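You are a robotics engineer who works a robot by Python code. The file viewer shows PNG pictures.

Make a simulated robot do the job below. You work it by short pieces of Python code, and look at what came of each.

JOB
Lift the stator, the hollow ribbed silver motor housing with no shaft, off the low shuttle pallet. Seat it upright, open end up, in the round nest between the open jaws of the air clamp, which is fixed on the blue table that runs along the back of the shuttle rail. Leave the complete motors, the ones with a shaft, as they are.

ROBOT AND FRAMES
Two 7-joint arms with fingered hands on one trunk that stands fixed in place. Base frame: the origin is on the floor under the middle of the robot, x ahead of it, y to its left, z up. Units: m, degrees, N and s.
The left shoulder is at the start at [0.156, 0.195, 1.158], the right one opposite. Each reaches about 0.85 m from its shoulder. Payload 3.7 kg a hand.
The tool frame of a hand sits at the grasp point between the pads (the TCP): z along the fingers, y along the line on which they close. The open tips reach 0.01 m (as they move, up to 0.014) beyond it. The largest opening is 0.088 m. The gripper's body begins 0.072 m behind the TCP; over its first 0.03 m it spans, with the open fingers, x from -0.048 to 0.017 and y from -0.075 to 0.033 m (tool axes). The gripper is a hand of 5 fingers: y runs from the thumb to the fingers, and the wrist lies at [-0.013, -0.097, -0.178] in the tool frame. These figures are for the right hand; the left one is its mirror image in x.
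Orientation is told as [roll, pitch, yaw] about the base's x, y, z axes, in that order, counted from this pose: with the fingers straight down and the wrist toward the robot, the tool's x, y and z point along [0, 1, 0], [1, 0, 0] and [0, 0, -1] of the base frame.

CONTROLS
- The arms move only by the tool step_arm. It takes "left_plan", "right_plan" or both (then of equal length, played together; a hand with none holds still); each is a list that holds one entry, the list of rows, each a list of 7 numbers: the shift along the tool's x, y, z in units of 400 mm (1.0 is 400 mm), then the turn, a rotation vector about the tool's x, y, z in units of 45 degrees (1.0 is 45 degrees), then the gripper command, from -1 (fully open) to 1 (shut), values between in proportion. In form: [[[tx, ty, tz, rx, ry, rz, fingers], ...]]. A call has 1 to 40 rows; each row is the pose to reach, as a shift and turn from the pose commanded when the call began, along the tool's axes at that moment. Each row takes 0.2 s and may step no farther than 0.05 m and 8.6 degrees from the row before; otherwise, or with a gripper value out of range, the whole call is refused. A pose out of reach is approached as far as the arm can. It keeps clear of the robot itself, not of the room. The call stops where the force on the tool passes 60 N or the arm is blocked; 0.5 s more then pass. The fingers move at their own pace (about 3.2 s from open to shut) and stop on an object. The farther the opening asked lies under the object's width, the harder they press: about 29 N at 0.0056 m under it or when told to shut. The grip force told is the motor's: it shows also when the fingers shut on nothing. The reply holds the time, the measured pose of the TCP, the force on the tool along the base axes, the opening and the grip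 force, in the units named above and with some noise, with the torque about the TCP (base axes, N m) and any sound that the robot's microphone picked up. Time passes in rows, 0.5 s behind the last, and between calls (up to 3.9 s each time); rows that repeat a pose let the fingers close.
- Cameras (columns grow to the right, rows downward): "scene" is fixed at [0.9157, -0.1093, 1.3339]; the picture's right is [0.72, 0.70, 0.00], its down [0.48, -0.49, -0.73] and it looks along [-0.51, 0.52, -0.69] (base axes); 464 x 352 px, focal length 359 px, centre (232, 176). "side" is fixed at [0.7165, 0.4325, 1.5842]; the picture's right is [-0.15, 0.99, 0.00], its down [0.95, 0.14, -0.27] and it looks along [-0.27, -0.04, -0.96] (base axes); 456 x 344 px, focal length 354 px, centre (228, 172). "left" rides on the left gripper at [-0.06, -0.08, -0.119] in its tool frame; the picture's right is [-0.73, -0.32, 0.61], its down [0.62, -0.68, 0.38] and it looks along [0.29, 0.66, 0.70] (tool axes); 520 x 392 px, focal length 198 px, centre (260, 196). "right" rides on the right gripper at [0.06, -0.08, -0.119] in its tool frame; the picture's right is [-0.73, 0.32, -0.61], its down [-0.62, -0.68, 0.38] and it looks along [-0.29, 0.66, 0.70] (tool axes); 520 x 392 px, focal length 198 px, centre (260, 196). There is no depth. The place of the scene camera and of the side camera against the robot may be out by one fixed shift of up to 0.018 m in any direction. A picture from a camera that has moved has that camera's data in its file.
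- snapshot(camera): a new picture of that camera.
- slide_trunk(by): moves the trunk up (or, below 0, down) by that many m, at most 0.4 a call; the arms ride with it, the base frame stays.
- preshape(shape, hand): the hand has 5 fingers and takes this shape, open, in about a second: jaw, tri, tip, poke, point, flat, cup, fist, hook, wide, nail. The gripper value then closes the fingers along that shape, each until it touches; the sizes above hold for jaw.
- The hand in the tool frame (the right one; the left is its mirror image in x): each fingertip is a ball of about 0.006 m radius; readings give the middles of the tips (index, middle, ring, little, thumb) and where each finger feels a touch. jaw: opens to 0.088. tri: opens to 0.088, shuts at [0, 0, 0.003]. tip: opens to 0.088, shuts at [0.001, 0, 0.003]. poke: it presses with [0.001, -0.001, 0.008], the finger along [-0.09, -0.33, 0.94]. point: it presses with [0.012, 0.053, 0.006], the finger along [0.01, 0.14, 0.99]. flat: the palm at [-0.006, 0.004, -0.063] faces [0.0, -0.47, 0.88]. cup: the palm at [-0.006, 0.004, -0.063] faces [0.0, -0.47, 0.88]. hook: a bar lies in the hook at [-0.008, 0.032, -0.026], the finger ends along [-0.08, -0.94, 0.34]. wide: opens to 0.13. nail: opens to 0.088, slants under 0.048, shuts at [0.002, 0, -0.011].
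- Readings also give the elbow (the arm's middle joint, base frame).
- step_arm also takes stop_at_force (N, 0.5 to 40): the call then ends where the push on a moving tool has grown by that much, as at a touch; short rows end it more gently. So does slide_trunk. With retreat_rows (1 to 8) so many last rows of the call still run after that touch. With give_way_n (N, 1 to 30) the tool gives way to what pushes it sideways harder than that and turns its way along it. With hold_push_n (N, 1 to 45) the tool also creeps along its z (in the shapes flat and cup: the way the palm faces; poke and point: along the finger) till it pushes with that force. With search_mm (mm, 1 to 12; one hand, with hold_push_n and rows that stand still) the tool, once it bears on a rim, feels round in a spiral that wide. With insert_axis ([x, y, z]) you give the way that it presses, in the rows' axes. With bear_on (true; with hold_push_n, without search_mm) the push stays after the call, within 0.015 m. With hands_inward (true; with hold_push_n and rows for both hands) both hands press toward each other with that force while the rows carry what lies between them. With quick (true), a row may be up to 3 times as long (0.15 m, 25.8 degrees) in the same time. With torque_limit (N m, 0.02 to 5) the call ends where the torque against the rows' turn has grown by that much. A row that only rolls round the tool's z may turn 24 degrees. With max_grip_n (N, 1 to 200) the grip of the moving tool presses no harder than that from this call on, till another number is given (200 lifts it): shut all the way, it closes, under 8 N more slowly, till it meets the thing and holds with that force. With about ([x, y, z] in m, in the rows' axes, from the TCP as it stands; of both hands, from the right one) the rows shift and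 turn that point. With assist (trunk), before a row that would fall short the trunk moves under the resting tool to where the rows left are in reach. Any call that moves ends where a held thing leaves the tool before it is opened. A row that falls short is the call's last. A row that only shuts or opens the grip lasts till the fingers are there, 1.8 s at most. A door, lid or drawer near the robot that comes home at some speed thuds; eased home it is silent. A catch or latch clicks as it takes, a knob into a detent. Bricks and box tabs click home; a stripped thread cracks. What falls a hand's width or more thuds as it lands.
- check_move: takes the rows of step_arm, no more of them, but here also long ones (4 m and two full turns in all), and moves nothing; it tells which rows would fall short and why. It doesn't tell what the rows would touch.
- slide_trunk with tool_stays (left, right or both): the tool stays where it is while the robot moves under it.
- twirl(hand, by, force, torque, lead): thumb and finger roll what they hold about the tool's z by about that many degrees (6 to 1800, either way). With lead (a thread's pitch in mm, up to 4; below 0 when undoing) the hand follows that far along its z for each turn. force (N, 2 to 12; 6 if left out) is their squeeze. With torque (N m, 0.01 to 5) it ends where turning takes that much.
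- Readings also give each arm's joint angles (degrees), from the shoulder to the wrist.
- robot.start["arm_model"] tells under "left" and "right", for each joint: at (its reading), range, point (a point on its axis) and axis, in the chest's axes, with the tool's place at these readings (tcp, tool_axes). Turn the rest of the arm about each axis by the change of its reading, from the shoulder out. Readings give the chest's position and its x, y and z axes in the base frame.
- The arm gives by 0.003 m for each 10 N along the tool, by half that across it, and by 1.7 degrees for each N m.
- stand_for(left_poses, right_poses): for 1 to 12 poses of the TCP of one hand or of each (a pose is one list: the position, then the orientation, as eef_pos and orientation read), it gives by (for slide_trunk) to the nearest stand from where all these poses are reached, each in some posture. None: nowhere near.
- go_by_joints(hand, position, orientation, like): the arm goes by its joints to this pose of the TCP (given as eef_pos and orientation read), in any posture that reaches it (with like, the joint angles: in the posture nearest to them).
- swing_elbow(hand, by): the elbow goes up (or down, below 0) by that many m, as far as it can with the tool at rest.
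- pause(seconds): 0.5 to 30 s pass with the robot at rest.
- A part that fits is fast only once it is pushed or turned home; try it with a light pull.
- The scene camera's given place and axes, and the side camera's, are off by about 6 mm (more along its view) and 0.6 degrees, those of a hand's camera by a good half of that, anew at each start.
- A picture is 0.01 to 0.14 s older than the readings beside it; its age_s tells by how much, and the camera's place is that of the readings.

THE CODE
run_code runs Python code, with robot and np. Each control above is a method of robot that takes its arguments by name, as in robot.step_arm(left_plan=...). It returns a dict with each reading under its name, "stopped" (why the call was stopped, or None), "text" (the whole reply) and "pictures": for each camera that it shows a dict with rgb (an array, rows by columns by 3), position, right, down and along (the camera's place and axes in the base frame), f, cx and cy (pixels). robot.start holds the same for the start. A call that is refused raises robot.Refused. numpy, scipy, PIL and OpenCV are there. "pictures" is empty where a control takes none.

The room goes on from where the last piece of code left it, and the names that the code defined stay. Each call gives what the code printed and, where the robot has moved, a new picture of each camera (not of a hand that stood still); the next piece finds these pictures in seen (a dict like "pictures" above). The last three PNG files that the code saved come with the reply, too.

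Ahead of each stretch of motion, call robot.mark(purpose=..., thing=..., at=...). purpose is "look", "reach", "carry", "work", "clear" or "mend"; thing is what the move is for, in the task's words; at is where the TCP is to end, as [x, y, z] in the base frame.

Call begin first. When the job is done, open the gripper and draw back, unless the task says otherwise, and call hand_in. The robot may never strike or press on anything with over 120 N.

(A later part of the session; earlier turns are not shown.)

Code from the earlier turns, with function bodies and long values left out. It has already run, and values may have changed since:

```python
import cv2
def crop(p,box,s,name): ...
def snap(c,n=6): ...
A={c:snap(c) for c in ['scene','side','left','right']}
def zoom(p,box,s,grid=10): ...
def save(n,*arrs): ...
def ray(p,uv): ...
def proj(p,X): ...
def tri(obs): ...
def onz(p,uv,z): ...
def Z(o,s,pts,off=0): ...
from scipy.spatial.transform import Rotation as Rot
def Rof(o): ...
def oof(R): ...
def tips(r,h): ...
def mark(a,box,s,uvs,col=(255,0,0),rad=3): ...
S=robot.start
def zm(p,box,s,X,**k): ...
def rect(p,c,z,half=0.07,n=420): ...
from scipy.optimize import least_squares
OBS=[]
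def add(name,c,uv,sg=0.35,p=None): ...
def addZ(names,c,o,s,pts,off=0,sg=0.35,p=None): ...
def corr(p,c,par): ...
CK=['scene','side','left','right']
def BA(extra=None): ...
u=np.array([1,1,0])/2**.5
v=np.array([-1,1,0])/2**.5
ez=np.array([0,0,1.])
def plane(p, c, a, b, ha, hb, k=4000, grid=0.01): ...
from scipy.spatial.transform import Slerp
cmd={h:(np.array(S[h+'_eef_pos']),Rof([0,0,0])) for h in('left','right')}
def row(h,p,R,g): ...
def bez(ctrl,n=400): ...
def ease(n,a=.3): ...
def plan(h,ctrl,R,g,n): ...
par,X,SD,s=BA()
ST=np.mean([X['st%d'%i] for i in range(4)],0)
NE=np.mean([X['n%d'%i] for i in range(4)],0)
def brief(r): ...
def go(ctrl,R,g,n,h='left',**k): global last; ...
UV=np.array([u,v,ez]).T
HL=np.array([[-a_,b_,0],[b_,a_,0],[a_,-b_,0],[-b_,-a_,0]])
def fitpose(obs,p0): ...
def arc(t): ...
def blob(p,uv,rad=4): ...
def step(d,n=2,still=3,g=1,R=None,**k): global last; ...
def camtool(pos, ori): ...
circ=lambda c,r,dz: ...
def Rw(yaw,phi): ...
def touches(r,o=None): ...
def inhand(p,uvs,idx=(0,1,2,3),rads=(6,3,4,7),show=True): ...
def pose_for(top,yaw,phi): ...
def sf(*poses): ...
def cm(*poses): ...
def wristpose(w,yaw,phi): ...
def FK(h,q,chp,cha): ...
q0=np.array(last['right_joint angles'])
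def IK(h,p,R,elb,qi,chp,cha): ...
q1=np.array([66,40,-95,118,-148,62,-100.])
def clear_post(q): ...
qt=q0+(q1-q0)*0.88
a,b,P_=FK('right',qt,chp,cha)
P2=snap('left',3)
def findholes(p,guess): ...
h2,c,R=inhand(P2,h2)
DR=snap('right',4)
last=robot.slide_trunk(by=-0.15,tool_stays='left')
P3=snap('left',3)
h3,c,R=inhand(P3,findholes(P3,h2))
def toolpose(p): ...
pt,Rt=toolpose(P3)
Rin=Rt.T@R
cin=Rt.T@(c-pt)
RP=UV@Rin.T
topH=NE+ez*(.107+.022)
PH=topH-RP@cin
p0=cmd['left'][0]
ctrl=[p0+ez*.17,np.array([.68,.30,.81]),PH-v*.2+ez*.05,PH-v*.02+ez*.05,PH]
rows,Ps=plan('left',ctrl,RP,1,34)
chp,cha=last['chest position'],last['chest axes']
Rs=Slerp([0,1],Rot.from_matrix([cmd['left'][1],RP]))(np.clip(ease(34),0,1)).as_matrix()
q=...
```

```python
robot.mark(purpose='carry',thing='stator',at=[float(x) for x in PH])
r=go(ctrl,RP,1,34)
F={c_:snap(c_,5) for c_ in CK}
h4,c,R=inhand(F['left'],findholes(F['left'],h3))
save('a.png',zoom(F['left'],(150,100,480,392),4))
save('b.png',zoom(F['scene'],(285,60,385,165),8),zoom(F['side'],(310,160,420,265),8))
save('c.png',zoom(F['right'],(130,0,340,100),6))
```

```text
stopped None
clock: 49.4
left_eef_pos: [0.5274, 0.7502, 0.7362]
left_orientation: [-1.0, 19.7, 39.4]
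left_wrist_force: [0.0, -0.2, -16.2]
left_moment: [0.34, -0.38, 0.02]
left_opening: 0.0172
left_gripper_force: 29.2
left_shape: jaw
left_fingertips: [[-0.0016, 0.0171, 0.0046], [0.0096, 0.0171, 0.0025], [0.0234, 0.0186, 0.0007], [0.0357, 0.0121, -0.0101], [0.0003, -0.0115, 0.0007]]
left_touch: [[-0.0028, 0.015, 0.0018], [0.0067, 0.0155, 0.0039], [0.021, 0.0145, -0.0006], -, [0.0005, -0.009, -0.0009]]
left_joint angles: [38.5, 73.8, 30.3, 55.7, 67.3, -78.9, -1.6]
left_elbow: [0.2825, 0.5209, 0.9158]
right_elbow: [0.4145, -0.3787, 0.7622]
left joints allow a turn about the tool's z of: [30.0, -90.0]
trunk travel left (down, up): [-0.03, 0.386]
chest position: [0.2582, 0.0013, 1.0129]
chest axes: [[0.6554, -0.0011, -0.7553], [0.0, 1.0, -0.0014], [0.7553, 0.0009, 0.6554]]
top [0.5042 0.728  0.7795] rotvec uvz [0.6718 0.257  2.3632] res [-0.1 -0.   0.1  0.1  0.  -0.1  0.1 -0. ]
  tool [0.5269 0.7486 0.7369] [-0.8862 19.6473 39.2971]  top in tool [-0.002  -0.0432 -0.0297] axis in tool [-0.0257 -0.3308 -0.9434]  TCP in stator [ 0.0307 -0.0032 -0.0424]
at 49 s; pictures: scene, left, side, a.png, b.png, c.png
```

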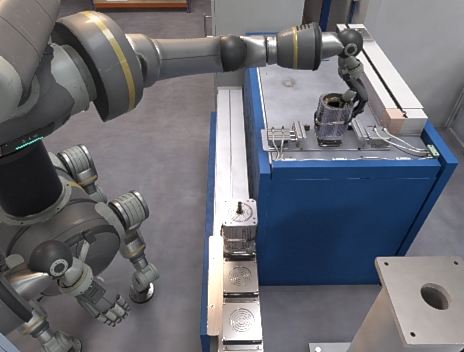

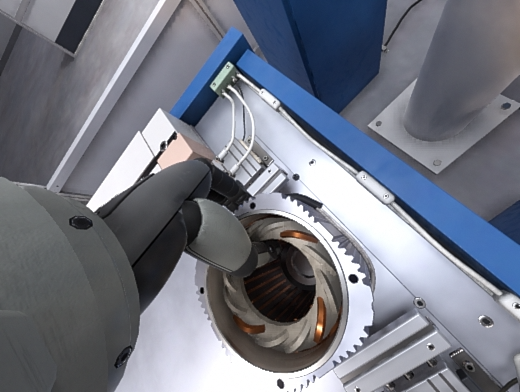

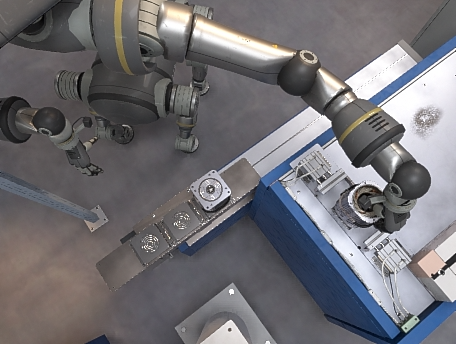

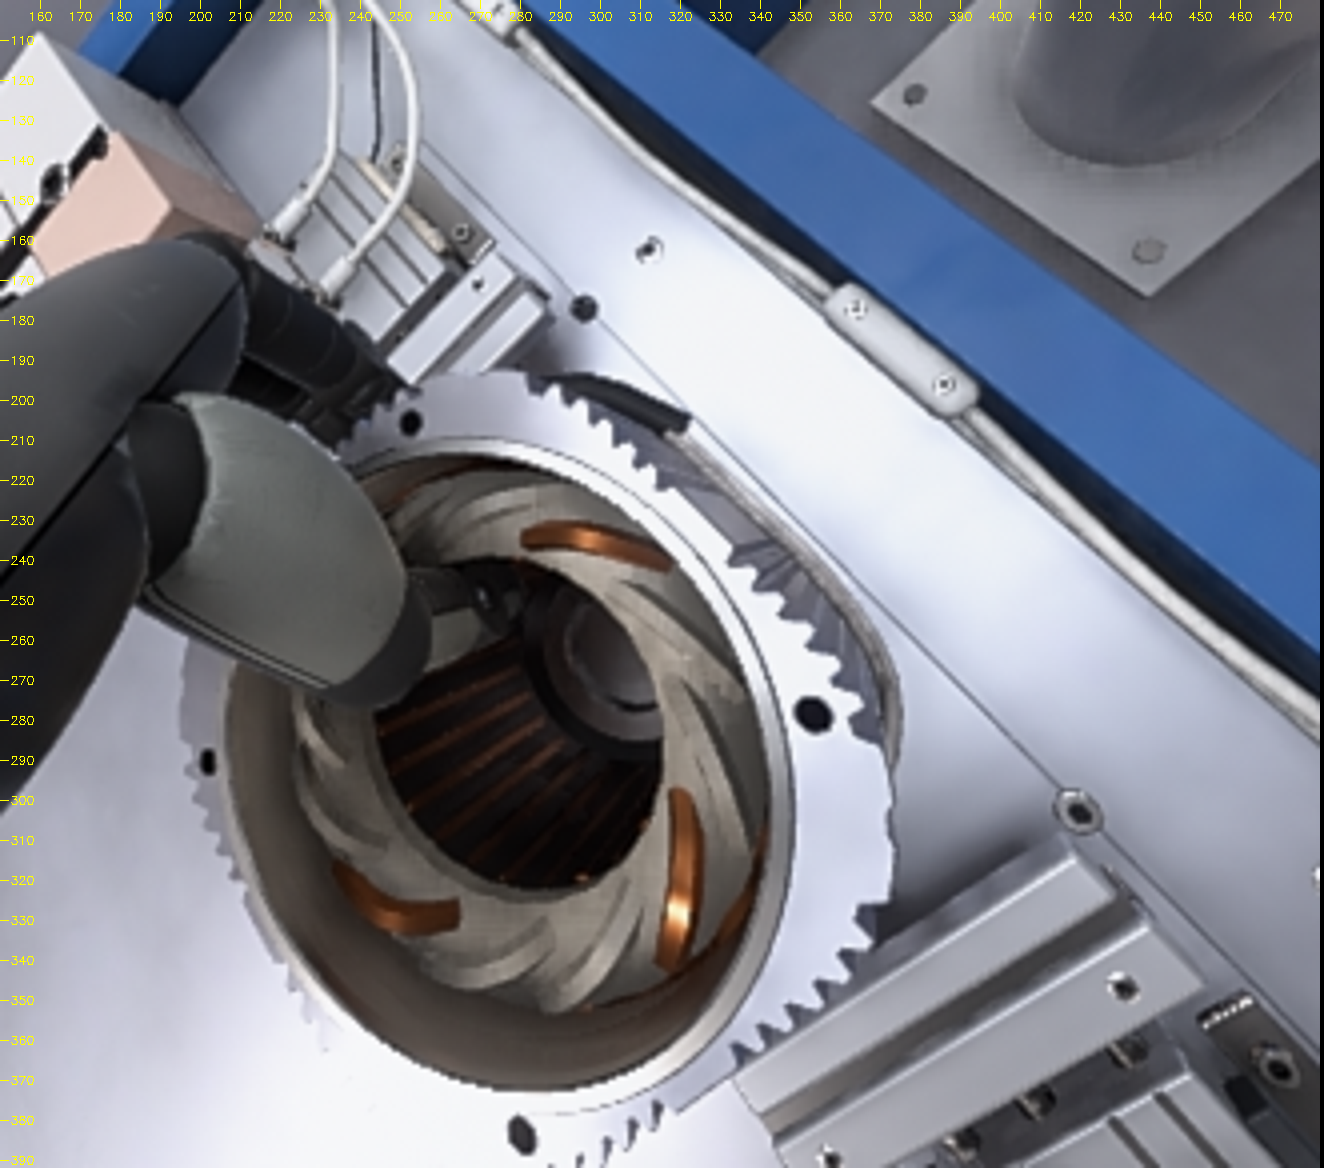

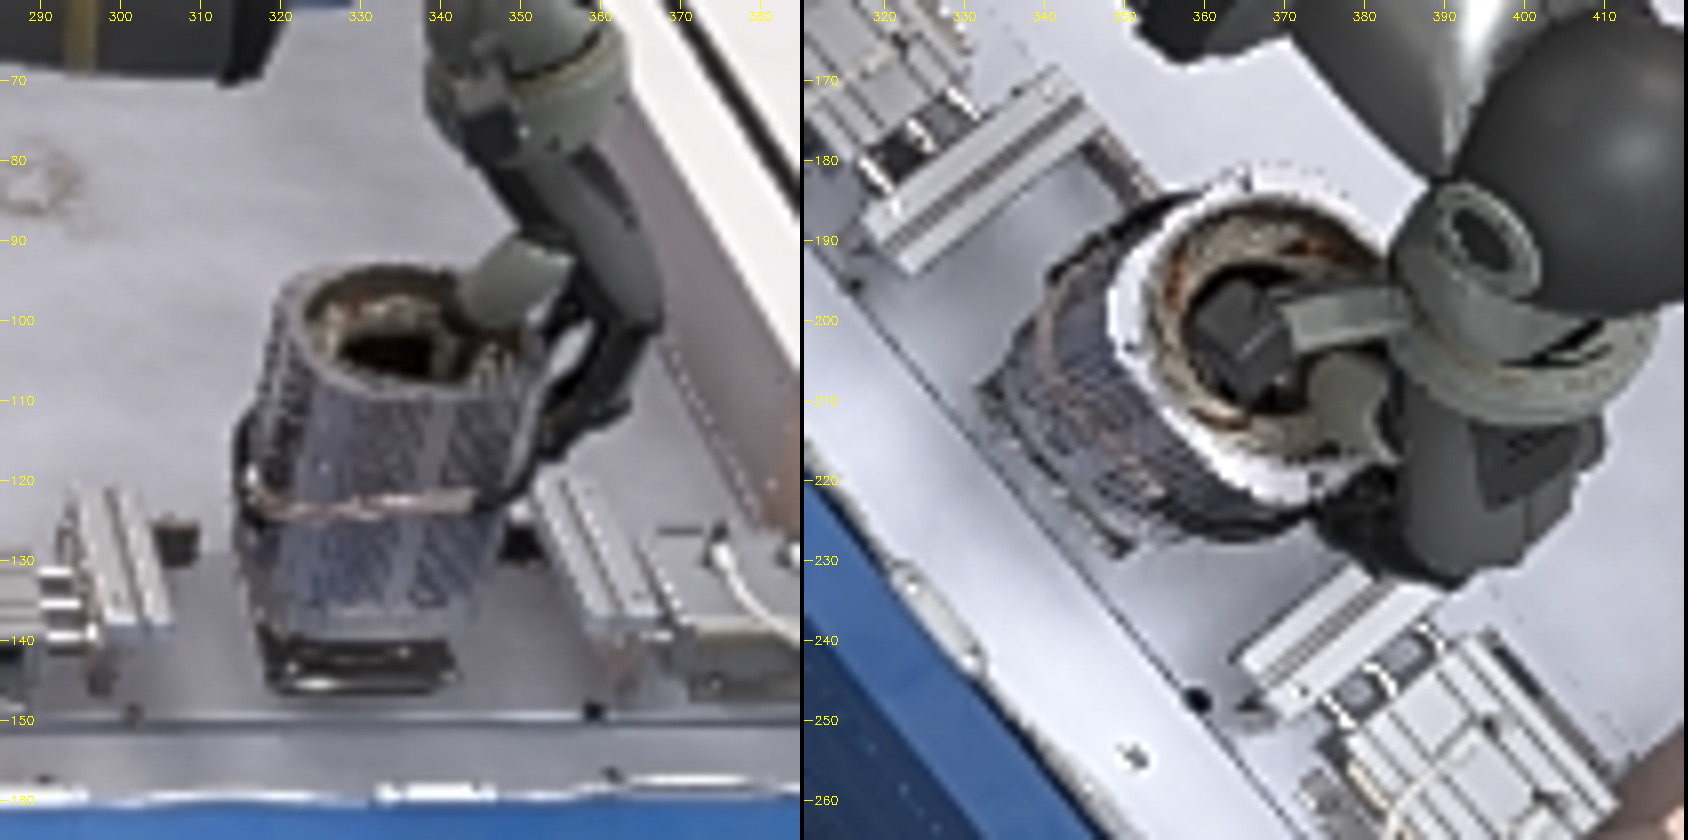

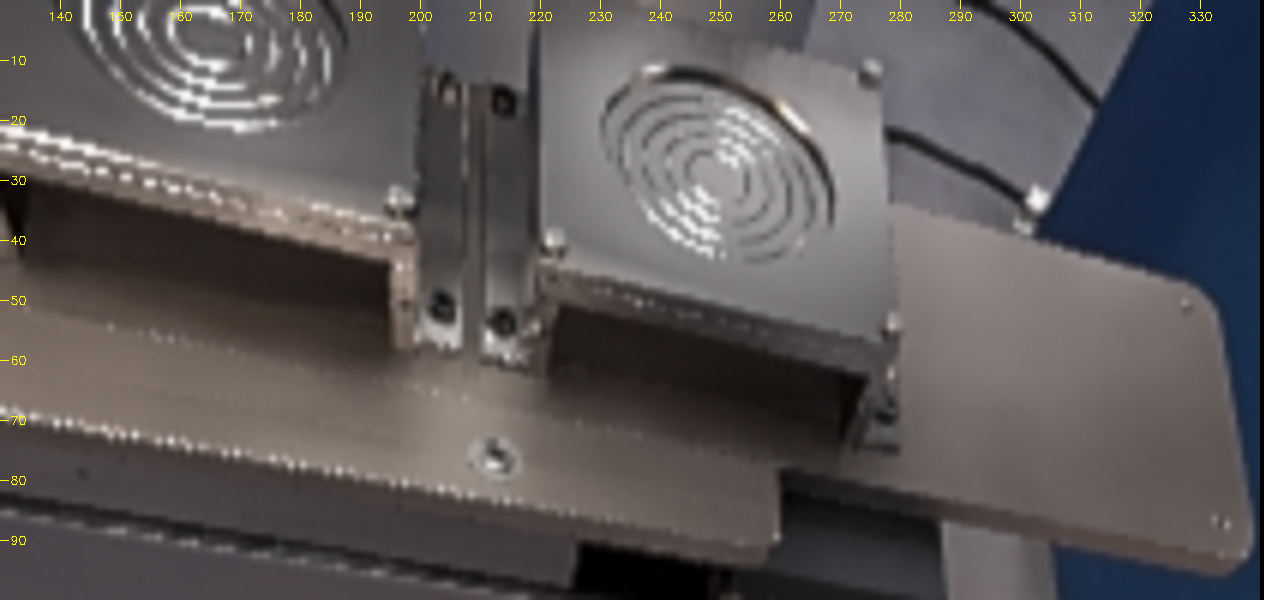

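```python
FL=F['left']
addZ(['b0','b1','h1','j0','j1'],'left',(150,100),4,[(1078,811),(585,308),(649,249),(1123,987),(478,284)],0,0.5,FL)
add('h0','left',blob(FL,(486,321),7),1.0,FL)
for i in range(4): add('q%d'%i,'left',h4[i],0.3,FL)
addZ(['q0','q3','q2'],'side',(310,160),8,[(1247,183),(1133,347),(1316,486)],804,0.35,A['side'])
def extra(par,X):
    r_=[]
    for i in range(4):
        for j in range(i): r_.append((np.linalg.norm(X['q%d'%i]-X['q%d'%j])-np.linalg.norm(HL[i]-HL[j]))/0.0002) if ('q%d'%i in X and 'q%d'%j in X) else None
    return r_
par_old=par
par,X,SD,s=BA(extra)
print(par,s.cost,len(s.fun))
for n in X:
    if n[0] in 'nbhjq': print(n,X[n],UV.T@(X[n]-NE),[ (o[1][:2],np.round(proj(corr(o[2],o[1],par),X[n])-o[3],1).tolist()) for o in OBS if o[0]==n])
C={k:corr(A[k],k,par) for k in CK}
_,c,R=inhand(FL,h4);print('stator top rel',UV.T@(c-NE),'bottom',UV.T@(c-R[:,2]*.107-NE))
zN=np.mean([X['n%d'%i][2] for i in range(4)])
save('a.png',*[plane(C[k],np.r_[NE[:2],zN-.002],u,v,.05,.055,5500) for k in CK[:3]])
save('b.png',*[plane(C[k],np.r_[NE[:2],zN-.005],u,v,.05,.055,5500) for k in CK[:3]])
save('c.png',zm(corr(FL,'left',par),(400,270,520,392),6,np.array(list(X.values()))))
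```

```text
{'scene': array([ 0.0009,  0.001 ,  0.0071, -0.0034, -0.0035, -0.0016]), 'side': array([-0.0011, -0.0013, -0.0028,  0.0033, -0.0019,  0.0014]), 'left': array([-0.0008, -0.0025, -0.0019,  0.0036,  0.0008,  0.003 ]), 'right': array([ 0.0017,  0.0016,  0.0037, -0.    ,  0.0037, -0.0048]), 'shift': array([-0.0039,  0.0001, -0.0051])} 28.851987200566597 271
n0 [0.4554 0.7353 0.6515] [-0.0304  0.0362  0.0009] [('sc', [-0.3, 0.5]), ('si', [0.5, -0.4]), ('le', [0.1, -0.5])]
n1 [0.4985 0.7767 0.6515] [0.0293 0.035  0.0009] [('sc', [0.3, 0.8]), ('si', [0.1, -0.3])]
n2 [0.5485 0.7261 0.6514] [ 0.0289 -0.0362  0.0008] [('sc', [0.4, -0.2]), ('si', [-0.1, -0.1])]
n3 [0.5071 0.6834 0.6514] [-0.0306 -0.0371  0.0008] [('sc', [0.7, -0.1]), ('si', [-0.2, -0.2])]
b0 [0.4752 0.6356 0.6413] [-0.087  -0.0483 -0.0093] [('sc', [0.1, 0.1]), ('si', [-0.1, 0.1]), ('le', [-0.0, 0.0])]
b1 [0.5968 0.7574 0.6412] [ 0.0851 -0.0482 -0.0094] [('sc', [-0.2, -0.1]), ('si', [-0.1, 0.1]), ('le', [-0.1, -0.1])]
h0 [0.4693 0.5893 0.6335] [-0.1239 -0.0769 -0.0171] [('sc', [-0.3, 0.0]), ('si', [0.2, 0.1]), ('le', [0.0, -0.3])]
h1 [0.617  0.7399 0.6335] [ 0.0871 -0.0748 -0.0172] [('sc', [0.0, -0.3]), ('si', [-0.5, 0.2]), ('le', [-0.2, 0.1])]
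j0 [0.4581 0.6381 0.6838] [-0.0972 -0.0345  0.0332] [('sc', [-0.5, 0.3]), ('si', [2.2, 0.0]), ('le', [0.1, -0.1])]
j1 [0.5942 0.7751 0.6838] [ 0.0958 -0.0339  0.0332] [('sc', [0.2, -0.2]), ('si', [0.0, 0.1]), ('le', [0.1, 0.1])]
q0 [0.4633 0.7165 0.7806] [-0.0381  0.0173  0.1299] [('le', [0.0, 0.0]), ('si', [0.0, 0.2])]
q2 [0.547  0.7398 0.7793] [ 0.0375 -0.0255  0.1287] [('le', [0.0, -0.1]), ('si', [-0.1, -0.7])]
q3 [0.5168 0.6862 0.7805] [-0.0218 -0.0419  0.1299] [('le', [-0.0, 0.0]), ('si', [-0.0, 0.2])]
top [0.5051 0.7281 0.78  ] rotvec uvz [0.6838 0.2809 2.4487] res [-0.1 -0.   0.1  0.1  0.  -0.1  0.1 -0. ]
  tool [0.5269 0.7486 0.7369] [-0.8862 19.6473 39.2971]  top in tool [-0.0025 -0.0426 -0.0305] axis in tool [-0.0259 -0.3304 -0.9436]  TCP in stator [ 0.0301 -0.0027 -0.0429]
stator top rel [-0.0004 -0.004   0.1294] bottom [-0.0009 -0.0028  0.0224]
at 49 s; pictures: a.png, b.png, c.png
```

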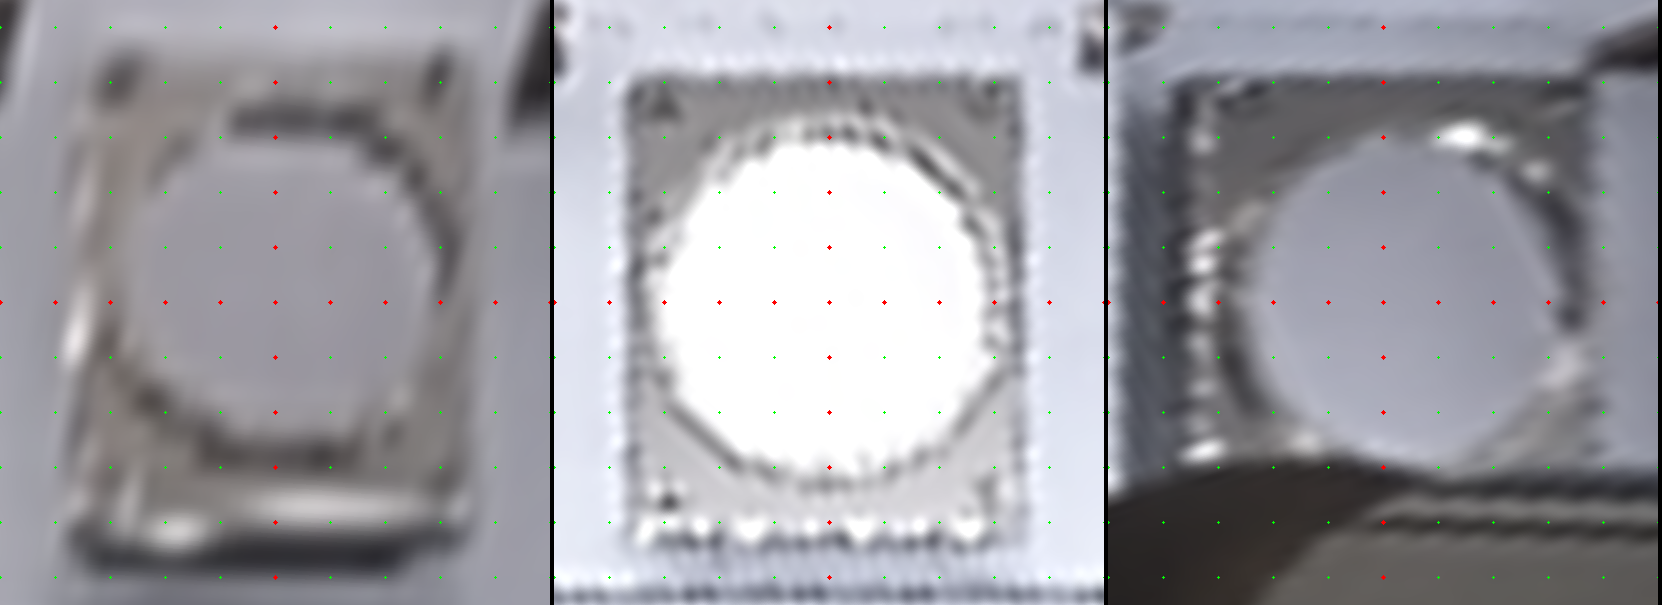

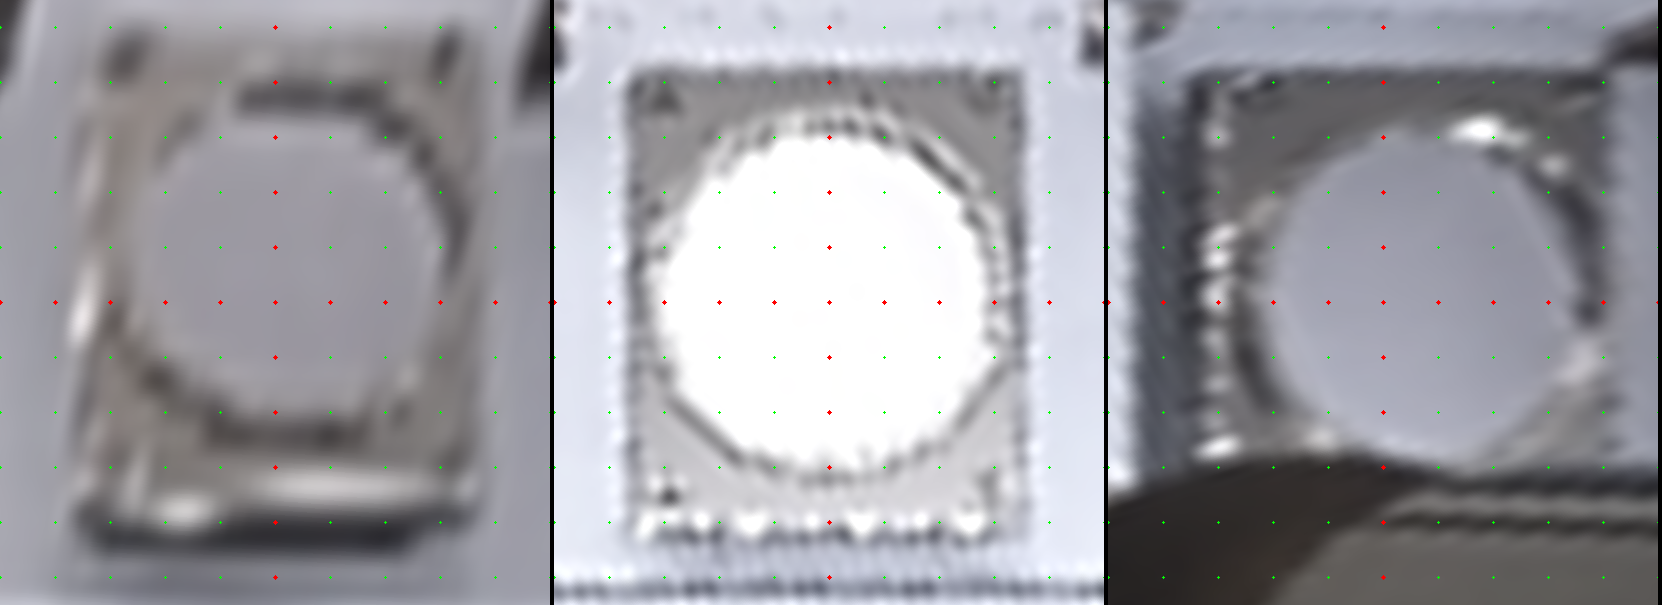

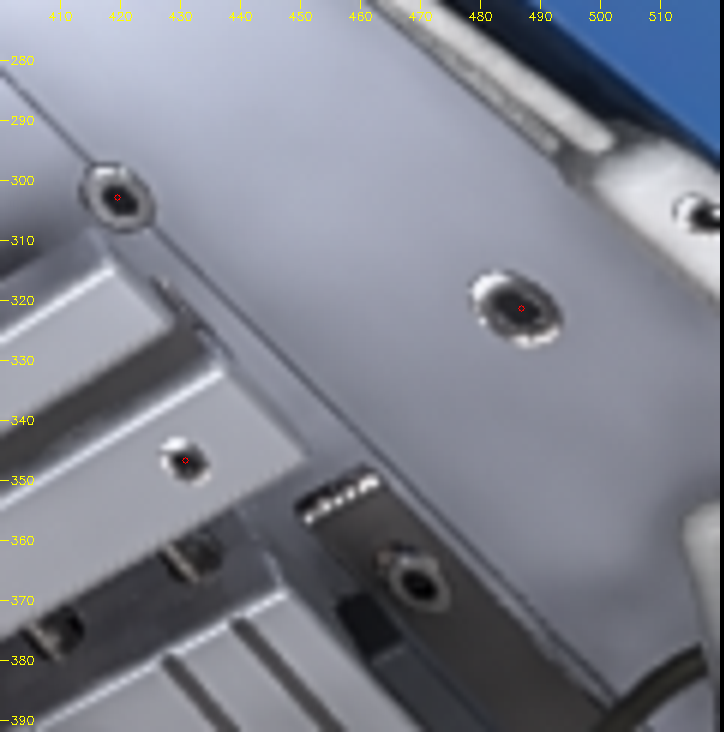

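```python
NC=NE-u*.0008+v*.0007;NC[2]=0.6465
pt,Rt=toolpose(FL);bot=c-R[:,2]*.107
dR=UV@R.T
p0,Rc=cmd['left']
tgt_bot=np.r_[NC[:2],NC[2]-.006]
PT=tgt_bot+dR@(pt-bot)+(p0-pt);RT=dR@Rc
print(p0,pt,PT,oof(RT))
ctrl=[np.r_[PT[:2],p0[2]-.002],np.r_[PT[:2],p0[2]-.006],np.r_[PT[:2],p0[2]-.01],PT]
robot.mark(purpose='carry',thing='stator',at=[float(x) for x in PT+ez*.005])
r=go(ctrl,RT,1,14,stop_at_force=8)
G1={c_:snap(c_,5) for c_ in CK[:3]}
h5,c,R=inhand(G1['left'],findholes(G1['left'],h4));print('top rel',UV.T@(c-NC),'bottom',UV.T@(c-R[:,2]*.107-NC))
save('a.png',zm(corr(G1['left'],'left',par),(190,100,520,392),4,np.array(list(X.values()))))
save('b.png',zoom(G1['scene'],(285,60,385,165),8),zoom(G1['side'],(310,160,420,265),8))
save('c.png',*[plane(corr(F[k],k,par),np.r_[ST[:2],.492],u,v,.055,.06,4500) for k in('scene','side','right')])
```

```text
[0.5268 0.751  0.7371] [0.5269 0.7486 0.737 ] [0.5245 0.7529 0.7048] [-2.0544 18.8084 36.6338]
stopped stopped in row 10 (left hand): the force on the tool changed by as much as was asked; the commanded pose now lies on the row's line, as far along as the tool got
clock: 52.0
left_eef_pos: [0.5267, 0.7539, 0.719]
left_orientation: [-1.7, 19.7, 37.7]
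left_wrist_force: [0.3, -1.3, -13.3]
left_moment: [0.29, -0.36, 0.04]
left_opening: 0.0173
left_gripper_force: 29.5
left_shape: jaw
left_fingertips: [[-0.0017, 0.0169, 0.0026], [0.0084, 0.0169, 0.0027], [0.0234, 0.0186, 0.0007], [0.0357, 0.0121, -0.0101], [0.0003, -0.0115, 0.0007]]
left_touch: [[-0.0031, 0.0151, 0.0012], [0.0072, 0.0149, 0.0047], [0.0213, 0.0145, -0.001], -, [0.0008, -0.0092, -0.0004]]
left_joint angles: [40.9, 73.0, 27.0, 52.9, 68.6, -76.6, -4.9]
left_elbow: [0.2838, 0.5158, 0.9107]
right_elbow: [0.4145, -0.3787, 0.7622]
left joints allow a turn about the tool's z of: [20.0, -90.0]
trunk travel left (down, up): [-0.03, 0.386]
chest position: [0.2582, 0.0011, 1.0129]
chest axes: [[0.6554, -0.0009, -0.7553], [0.0, 1.0, -0.0012], [0.7553, 0.0008, 0.6554]]
stopped in row 10 (left hand): the force on the tool changed by as much as was asked; the commanded pose now lies on the row's line, as far along as the tool got
top [0.5034 0.7308 0.7625] rotvec uvz [0.0345 0.3272 0.7192] res [-0.1 -0.   0.   0.1 -0.  -0.   0.  -0. ]
  tool [0.5264 0.7501 0.7192] [-1.7145 19.4519 37.5699]  top in tool [-0.0022 -0.0427 -0.0307] axis in tool [-0.0281 -0.3277 -0.9444]  TCP in stator [ 0.0302 -0.003  -0.0431]
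top rel [ 0.0011 -0.0016  0.116 ] bottom [ 0.0004 -0.0016  0.009 ]
at 52 s; pictures: scene, left, side, a.png, b.png, c.png
```

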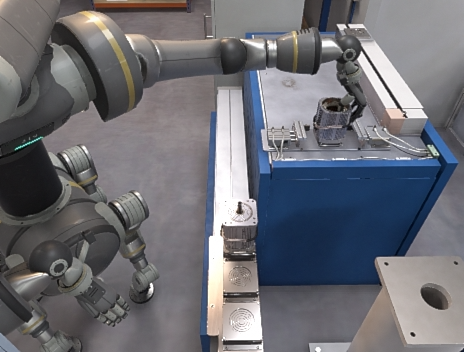

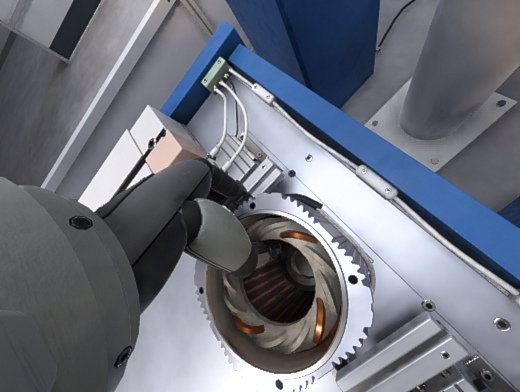

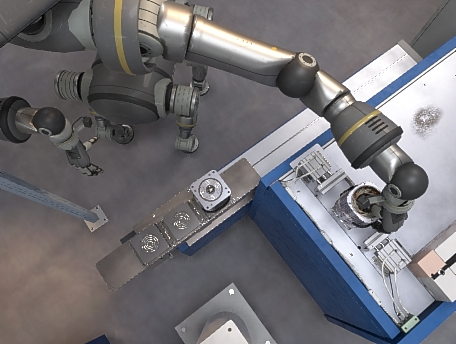

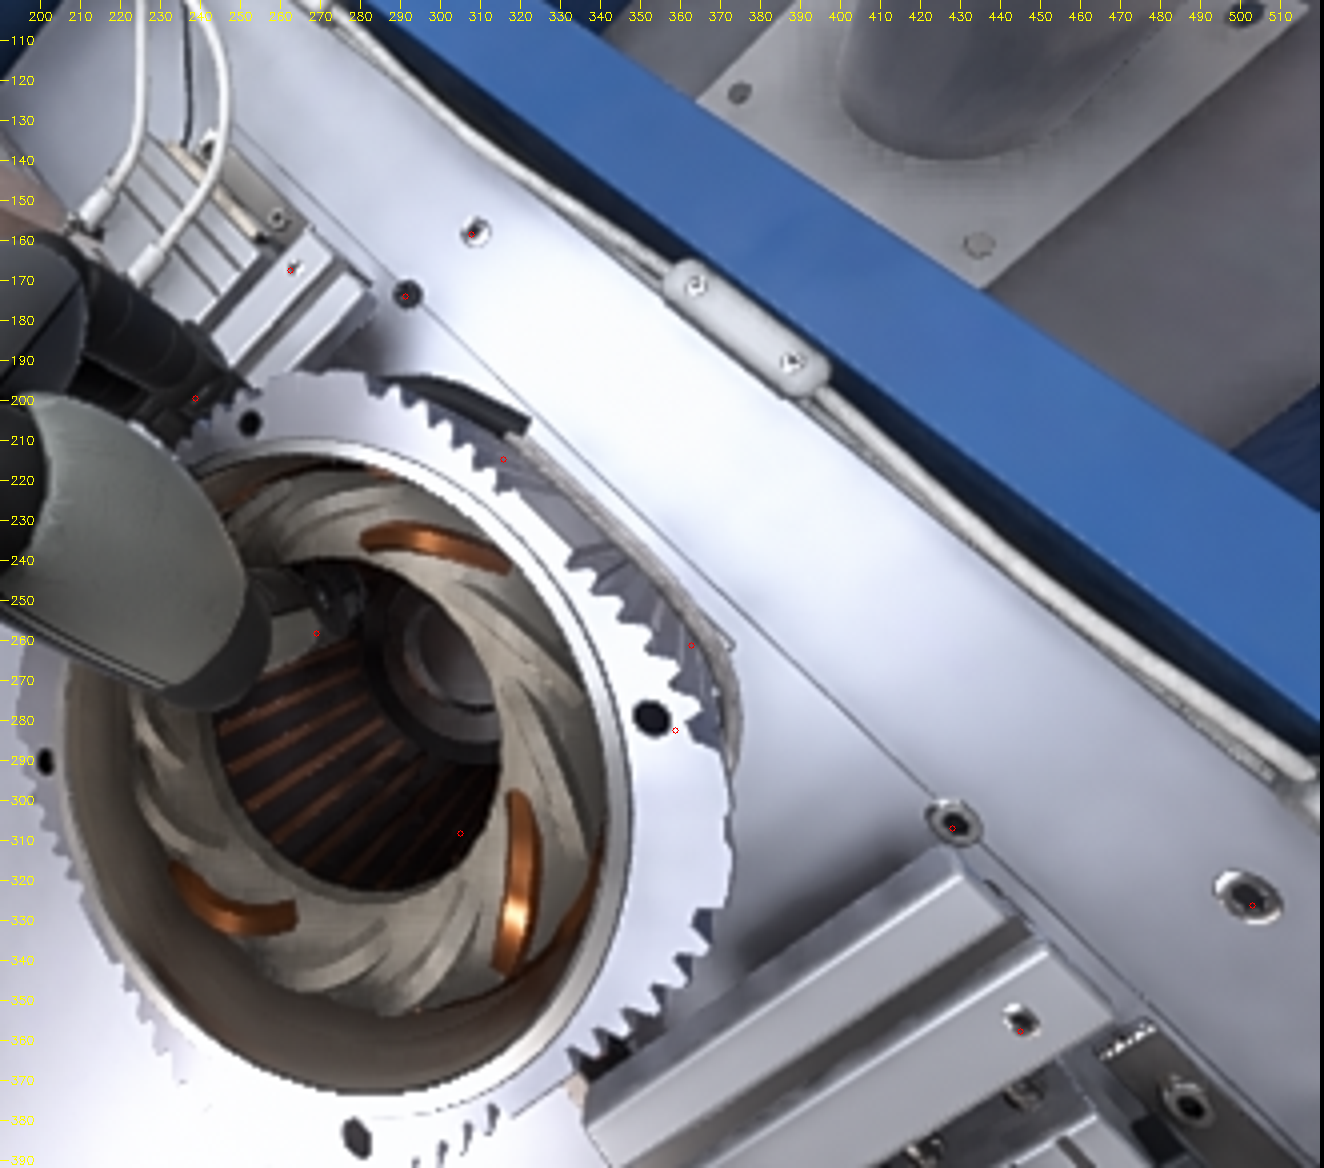

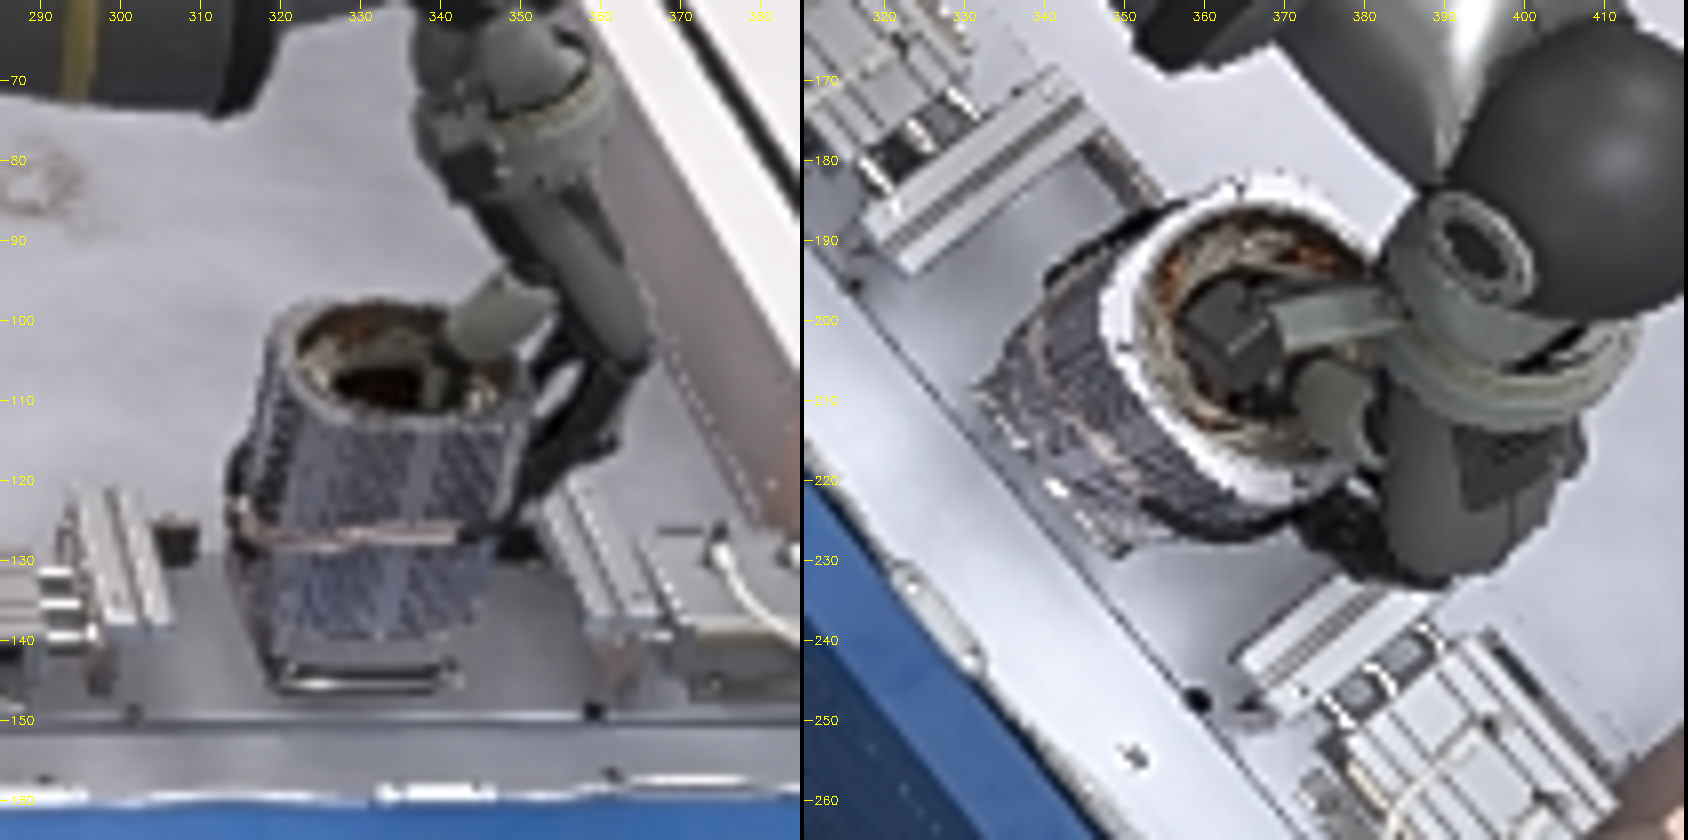

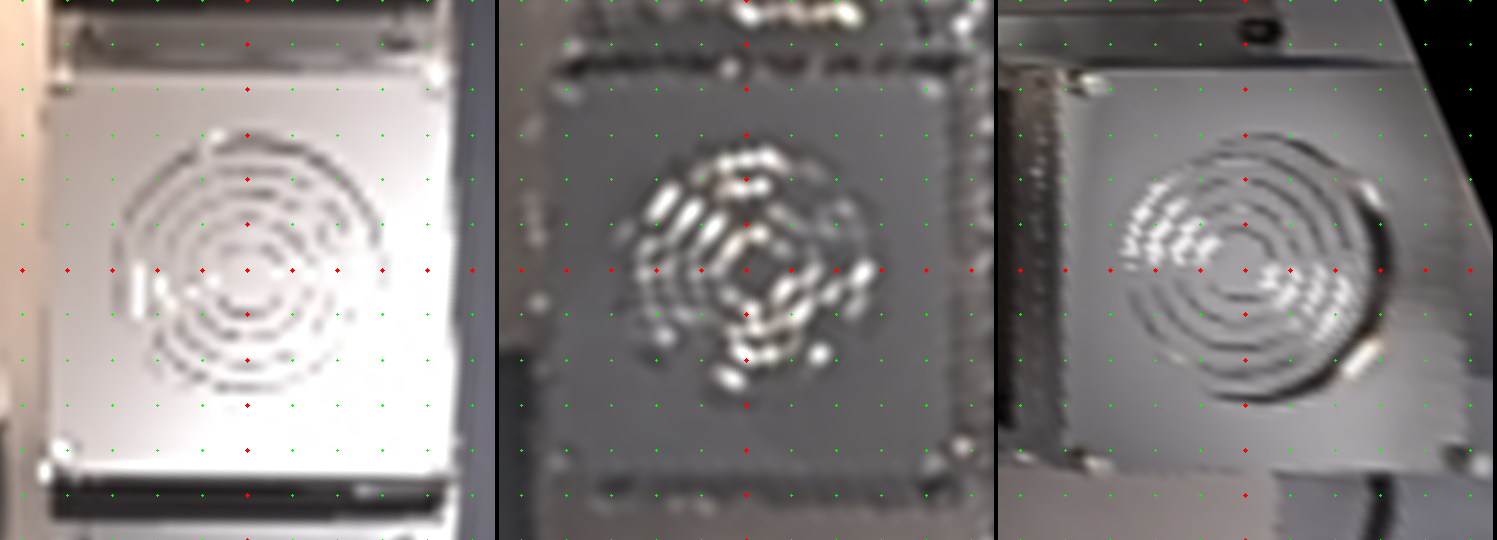

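```python
def refine(p,obs):
    pl=corr(p,'left',par)
    def mk(x):
        q=dict(pl);q['position']=pl['position']+x[:3];Rr=Rot.from_rotvec(x[3:]).as_matrix()
        for k in('right','down','along'): q[k]=Rr@pl[k]
        return q
    s=least_squares(lambda x:np.r_[np.concatenate([(proj(mk(x),X[n])-uv)/.3 for n,uv in obs]),x[:3]/.001,x[3:]/.0015],np.zeros(6),x_scale=.001)
    print('cam fix',s.x,np.round(s.fun[:-6]*.3,1));return mk(s.x)
def statorpose(p,hs,obs):
    pl=refine(p,obs);c,R=fitpose([(pl,i,uv,1) for i,uv in enumerate(hs) if uv is not None],NE+ez*.11)
    print('top rel NE',UV.T@(c-NE),'bottom',UV.T@(c-R[:,2]*.107-NE));return pl,c,R
ob=list(zip(['b0','b1','h1','j0','j1','h0'],Z((190,100),4,[(955,823),(407,294),(475,232),(1021,1019),(293,268),(1249,898)])))
pl,c,R=statorpose(G1['left'],h5,ob)
uvc=Z((190,100),4,[(736,646)])[0]
for z in(.641,.647,.650,.653): print(z,UV.T@(onz(pl,uvc,z)-NE))
for i,z in enumerate((.652,.6545)):
    save('ab'[i]+'.png',*[plane(C[k],np.r_[NE[:2],z],u,v,.05,.055,5500) for k in CK[:3]])
save('c.png',zoom(G1['left'],(335,225,395,285),12),plane(corr(G1['scene'],'scene',par),NE-v*.0435+ez*.045,u,ez,.065,.075,5000))
```

```text
cam fix [-0.0008  0.0005  0.0014 -0.0002  0.0004  0.    ] [-0.6 -0.3  0.3  0.1 -0.3  0.1 -0.   0.4  0.2 -0.1  0.4 -0.2]
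top [0.5025 0.7313 0.7638] rotvec uvz [0.0428 0.3514 0.72  ] res [-0.1 -0.   0.   0.1 -0.  -0.   0.  -0. ]
top rel NE [0.     0.     0.1132] bottom [-0.0006  0.0001  0.0062]
0.641 [-0.0381 -0.0426 -0.0096]
0.647 [-0.0373 -0.0429 -0.0036]
0.65 [-0.0369 -0.0431 -0.0006]
0.653 [-0.0365 -0.0432  0.0024]
at 52 s; pictures: a.png, b.png, c.png
```

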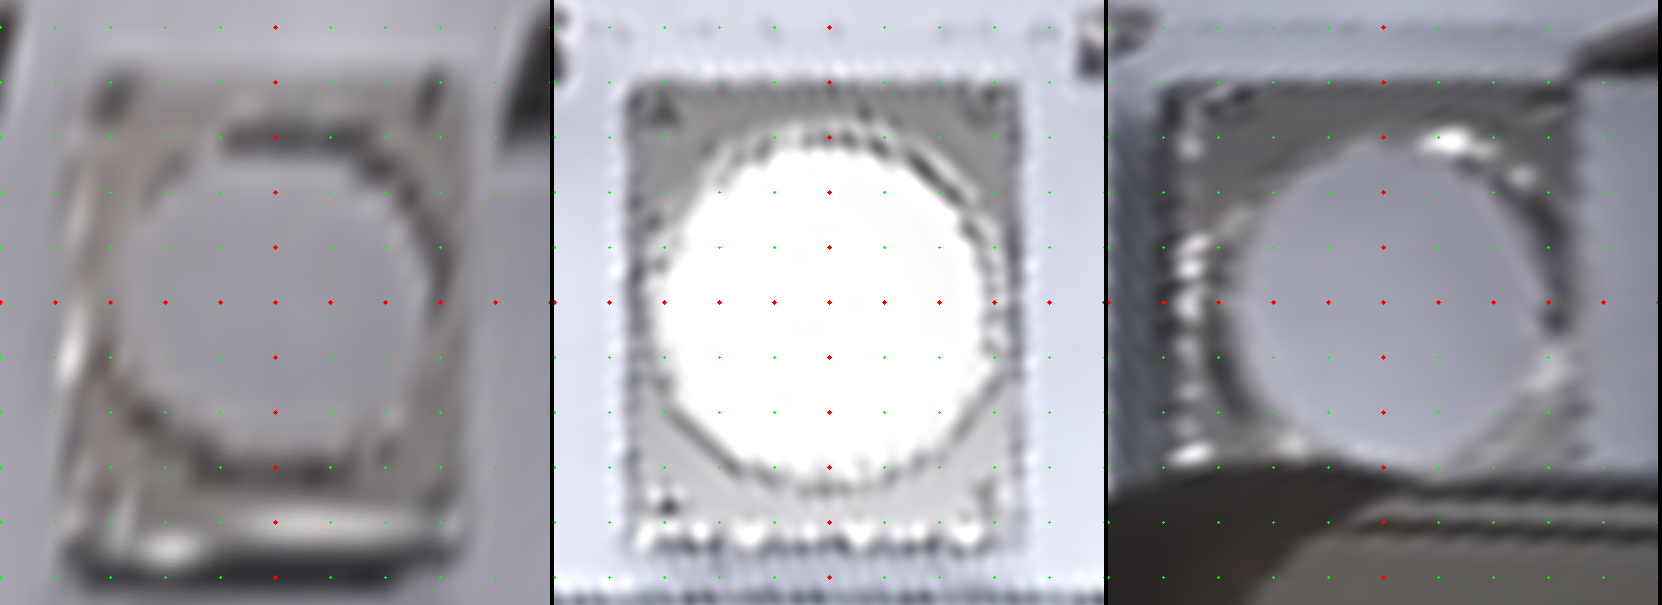

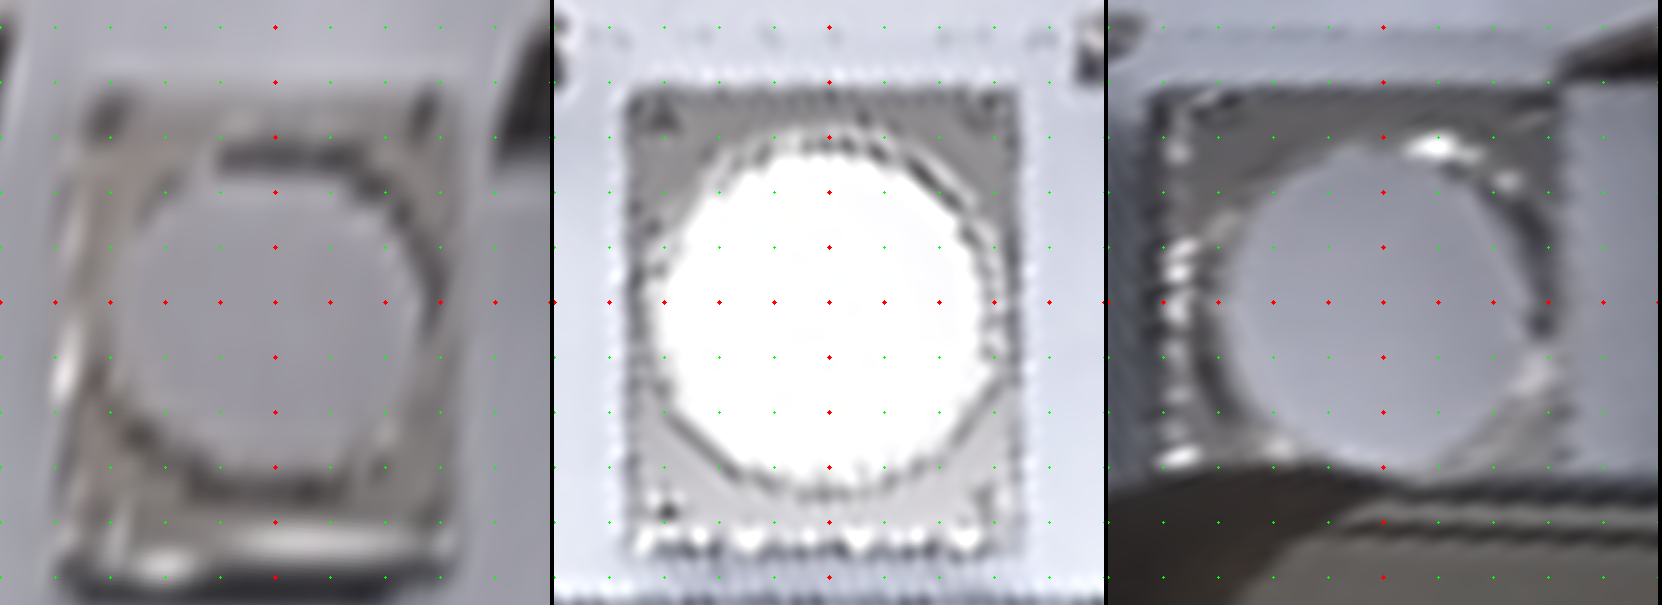

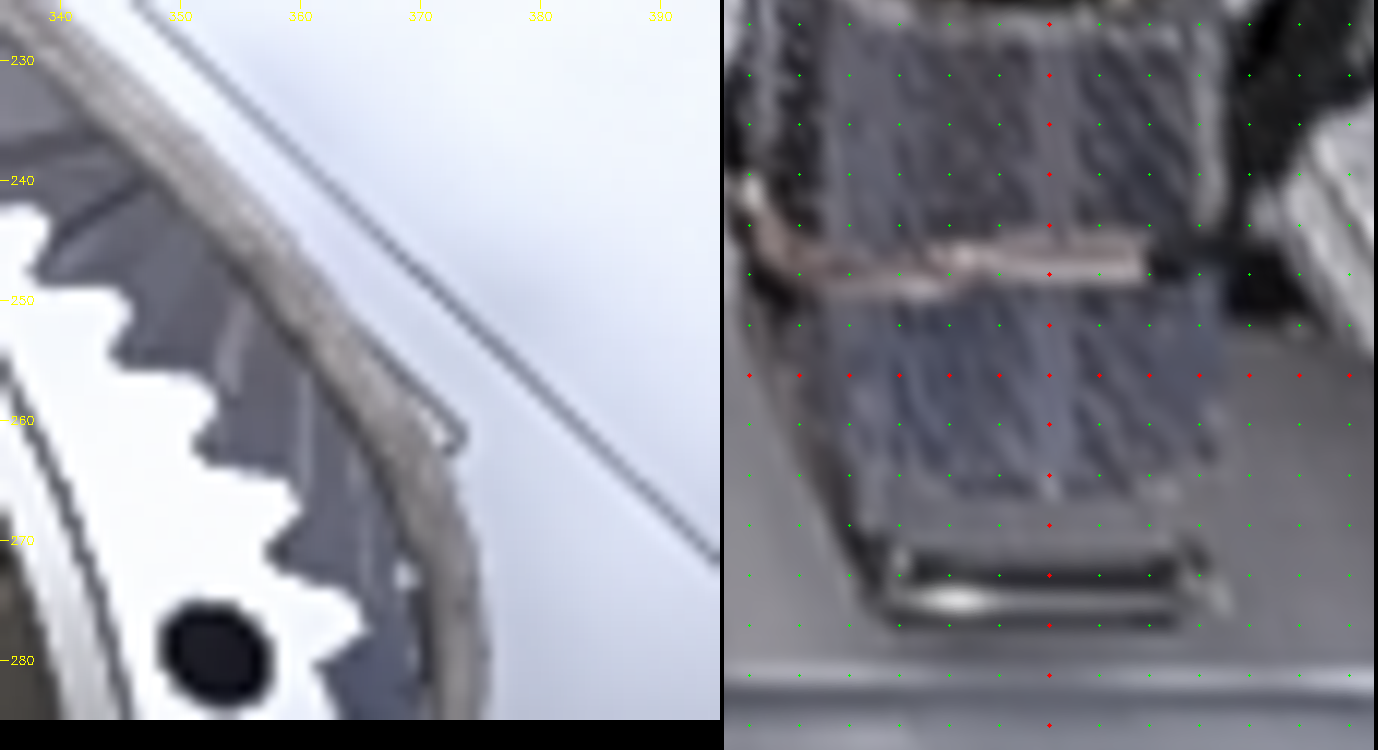

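```python
robot.mark(purpose='carry',thing='stator',at=[float(x) for x in cmd['left'][0]-ez*.004-v*.0013])
r=step(-ez*.004-v*.0013-u*.0002,3,2)
G2={c_:snap(c_,5) for c_ in CK[:3]}
h6,c,R=inhand(G2['left'],findholes(G2['left'],h5))
def auto_obs(p):
    pl=corr(p,'left',par);return [(n,blob(p,proj(pl,X[n]),k)) for n,k in(('b0',4),('b1',6),('h1',3),('j0',4),('h0',5)) if proj(pl,X[n])[0]<512]
pl,c,R=statorpose(G2['left'],h6,auto_obs(G2['left']))
save('a.png',zm(pl,(190,100,520,392),4,np.array(list(X.values()))))
save('c.png',zoom(G2['scene'],(285,60,385,165),8),plane(corr(G2['scene'],'scene',par),NE-v*.0435+ez*.045,u,ez,.065,.075,5000))
```

```text
stopped None
clock: 53.1
left_eef_pos: [0.5256, 0.7522, 0.7184]
left_orientation: [-1.6, 19.6, 37.7]
left_wrist_force: [-0.4, 2.7, -4.0]
left_mean force: [-1.15, 1.88, -4.35]
left_moment: [0.31, -0.38, 0.01]
left_opening: 0.0176
left_gripper_force: 29.0
left_shape: jaw
left_fingertips: [[-0.0017, 0.0169, 0.0026], [0.0088, 0.0164, 0.0032], [0.0234, 0.0186, 0.0007], [0.0357, 0.0121, -0.0101], [0.0003, -0.0123, 0.0011]]
left_touch: [[-0.0031, 0.0148, 0.0036], [0.0078, 0.0143, 0.0039], [0.0217, 0.0145, -0.0011], -, [0.0011, -0.0084, -0.0002]]
left_joint angles: [41.1, 72.9, 26.5, 53.0, 68.5, -76.4, -4.7]
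left_elbow: [0.2838, 0.5158, 0.9107]
right_elbow: [0.4145, -0.3787, 0.7622]
left joints allow a turn about the tool's z of: [20.0, -90.0]
trunk travel left (down, up): [-0.03, 0.386]
chest position: [0.2564, 0.0006, 1.0129]
chest axes: [[0.6562, -0.0003, -0.7546], [0.0, 1.0, -0.0004], [0.7546, 0.0003, 0.6562]]
F uvz [ 0.5162  2.1425 -4.35  ] M uvz [-0.0495 -0.4879  0.01  ]
top [0.5043 0.7321 0.7609] rotvec uvz [0.5554 0.5073 0.0472] res [-0.  -0.   0.   0.1  0.  -0.1 -0.   0. ]
  tool [0.5274 0.7511 0.7171] [-1.4892 19.3874 37.6523]  top in tool [-0.0017 -0.0427 -0.0313] axis in tool [-0.0331 -0.3226 -0.9461]  TCP in stator [ 0.0302 -0.0033 -0.0434]
cam fix [-0.0007 -0.0009  0.0028 -0.0016  0.0007 -0.0004] [-0.6 -0.4  0.2 -0.3 -0.1  0.3 -0.1  0.2  0.5  0.1]
top [0.5036 0.7311 0.7636] rotvec uvz [0.5188 0.6    0.0237] res [-0.  -0.   0.   0.1  0.  -0.1 -0.   0. ]
top rel NE [ 0.0007 -0.0009  0.113 ] bottom [-0.0005  0.0001  0.006 ]
at 53 s; pictures: scene, side, a.png, c.png
```

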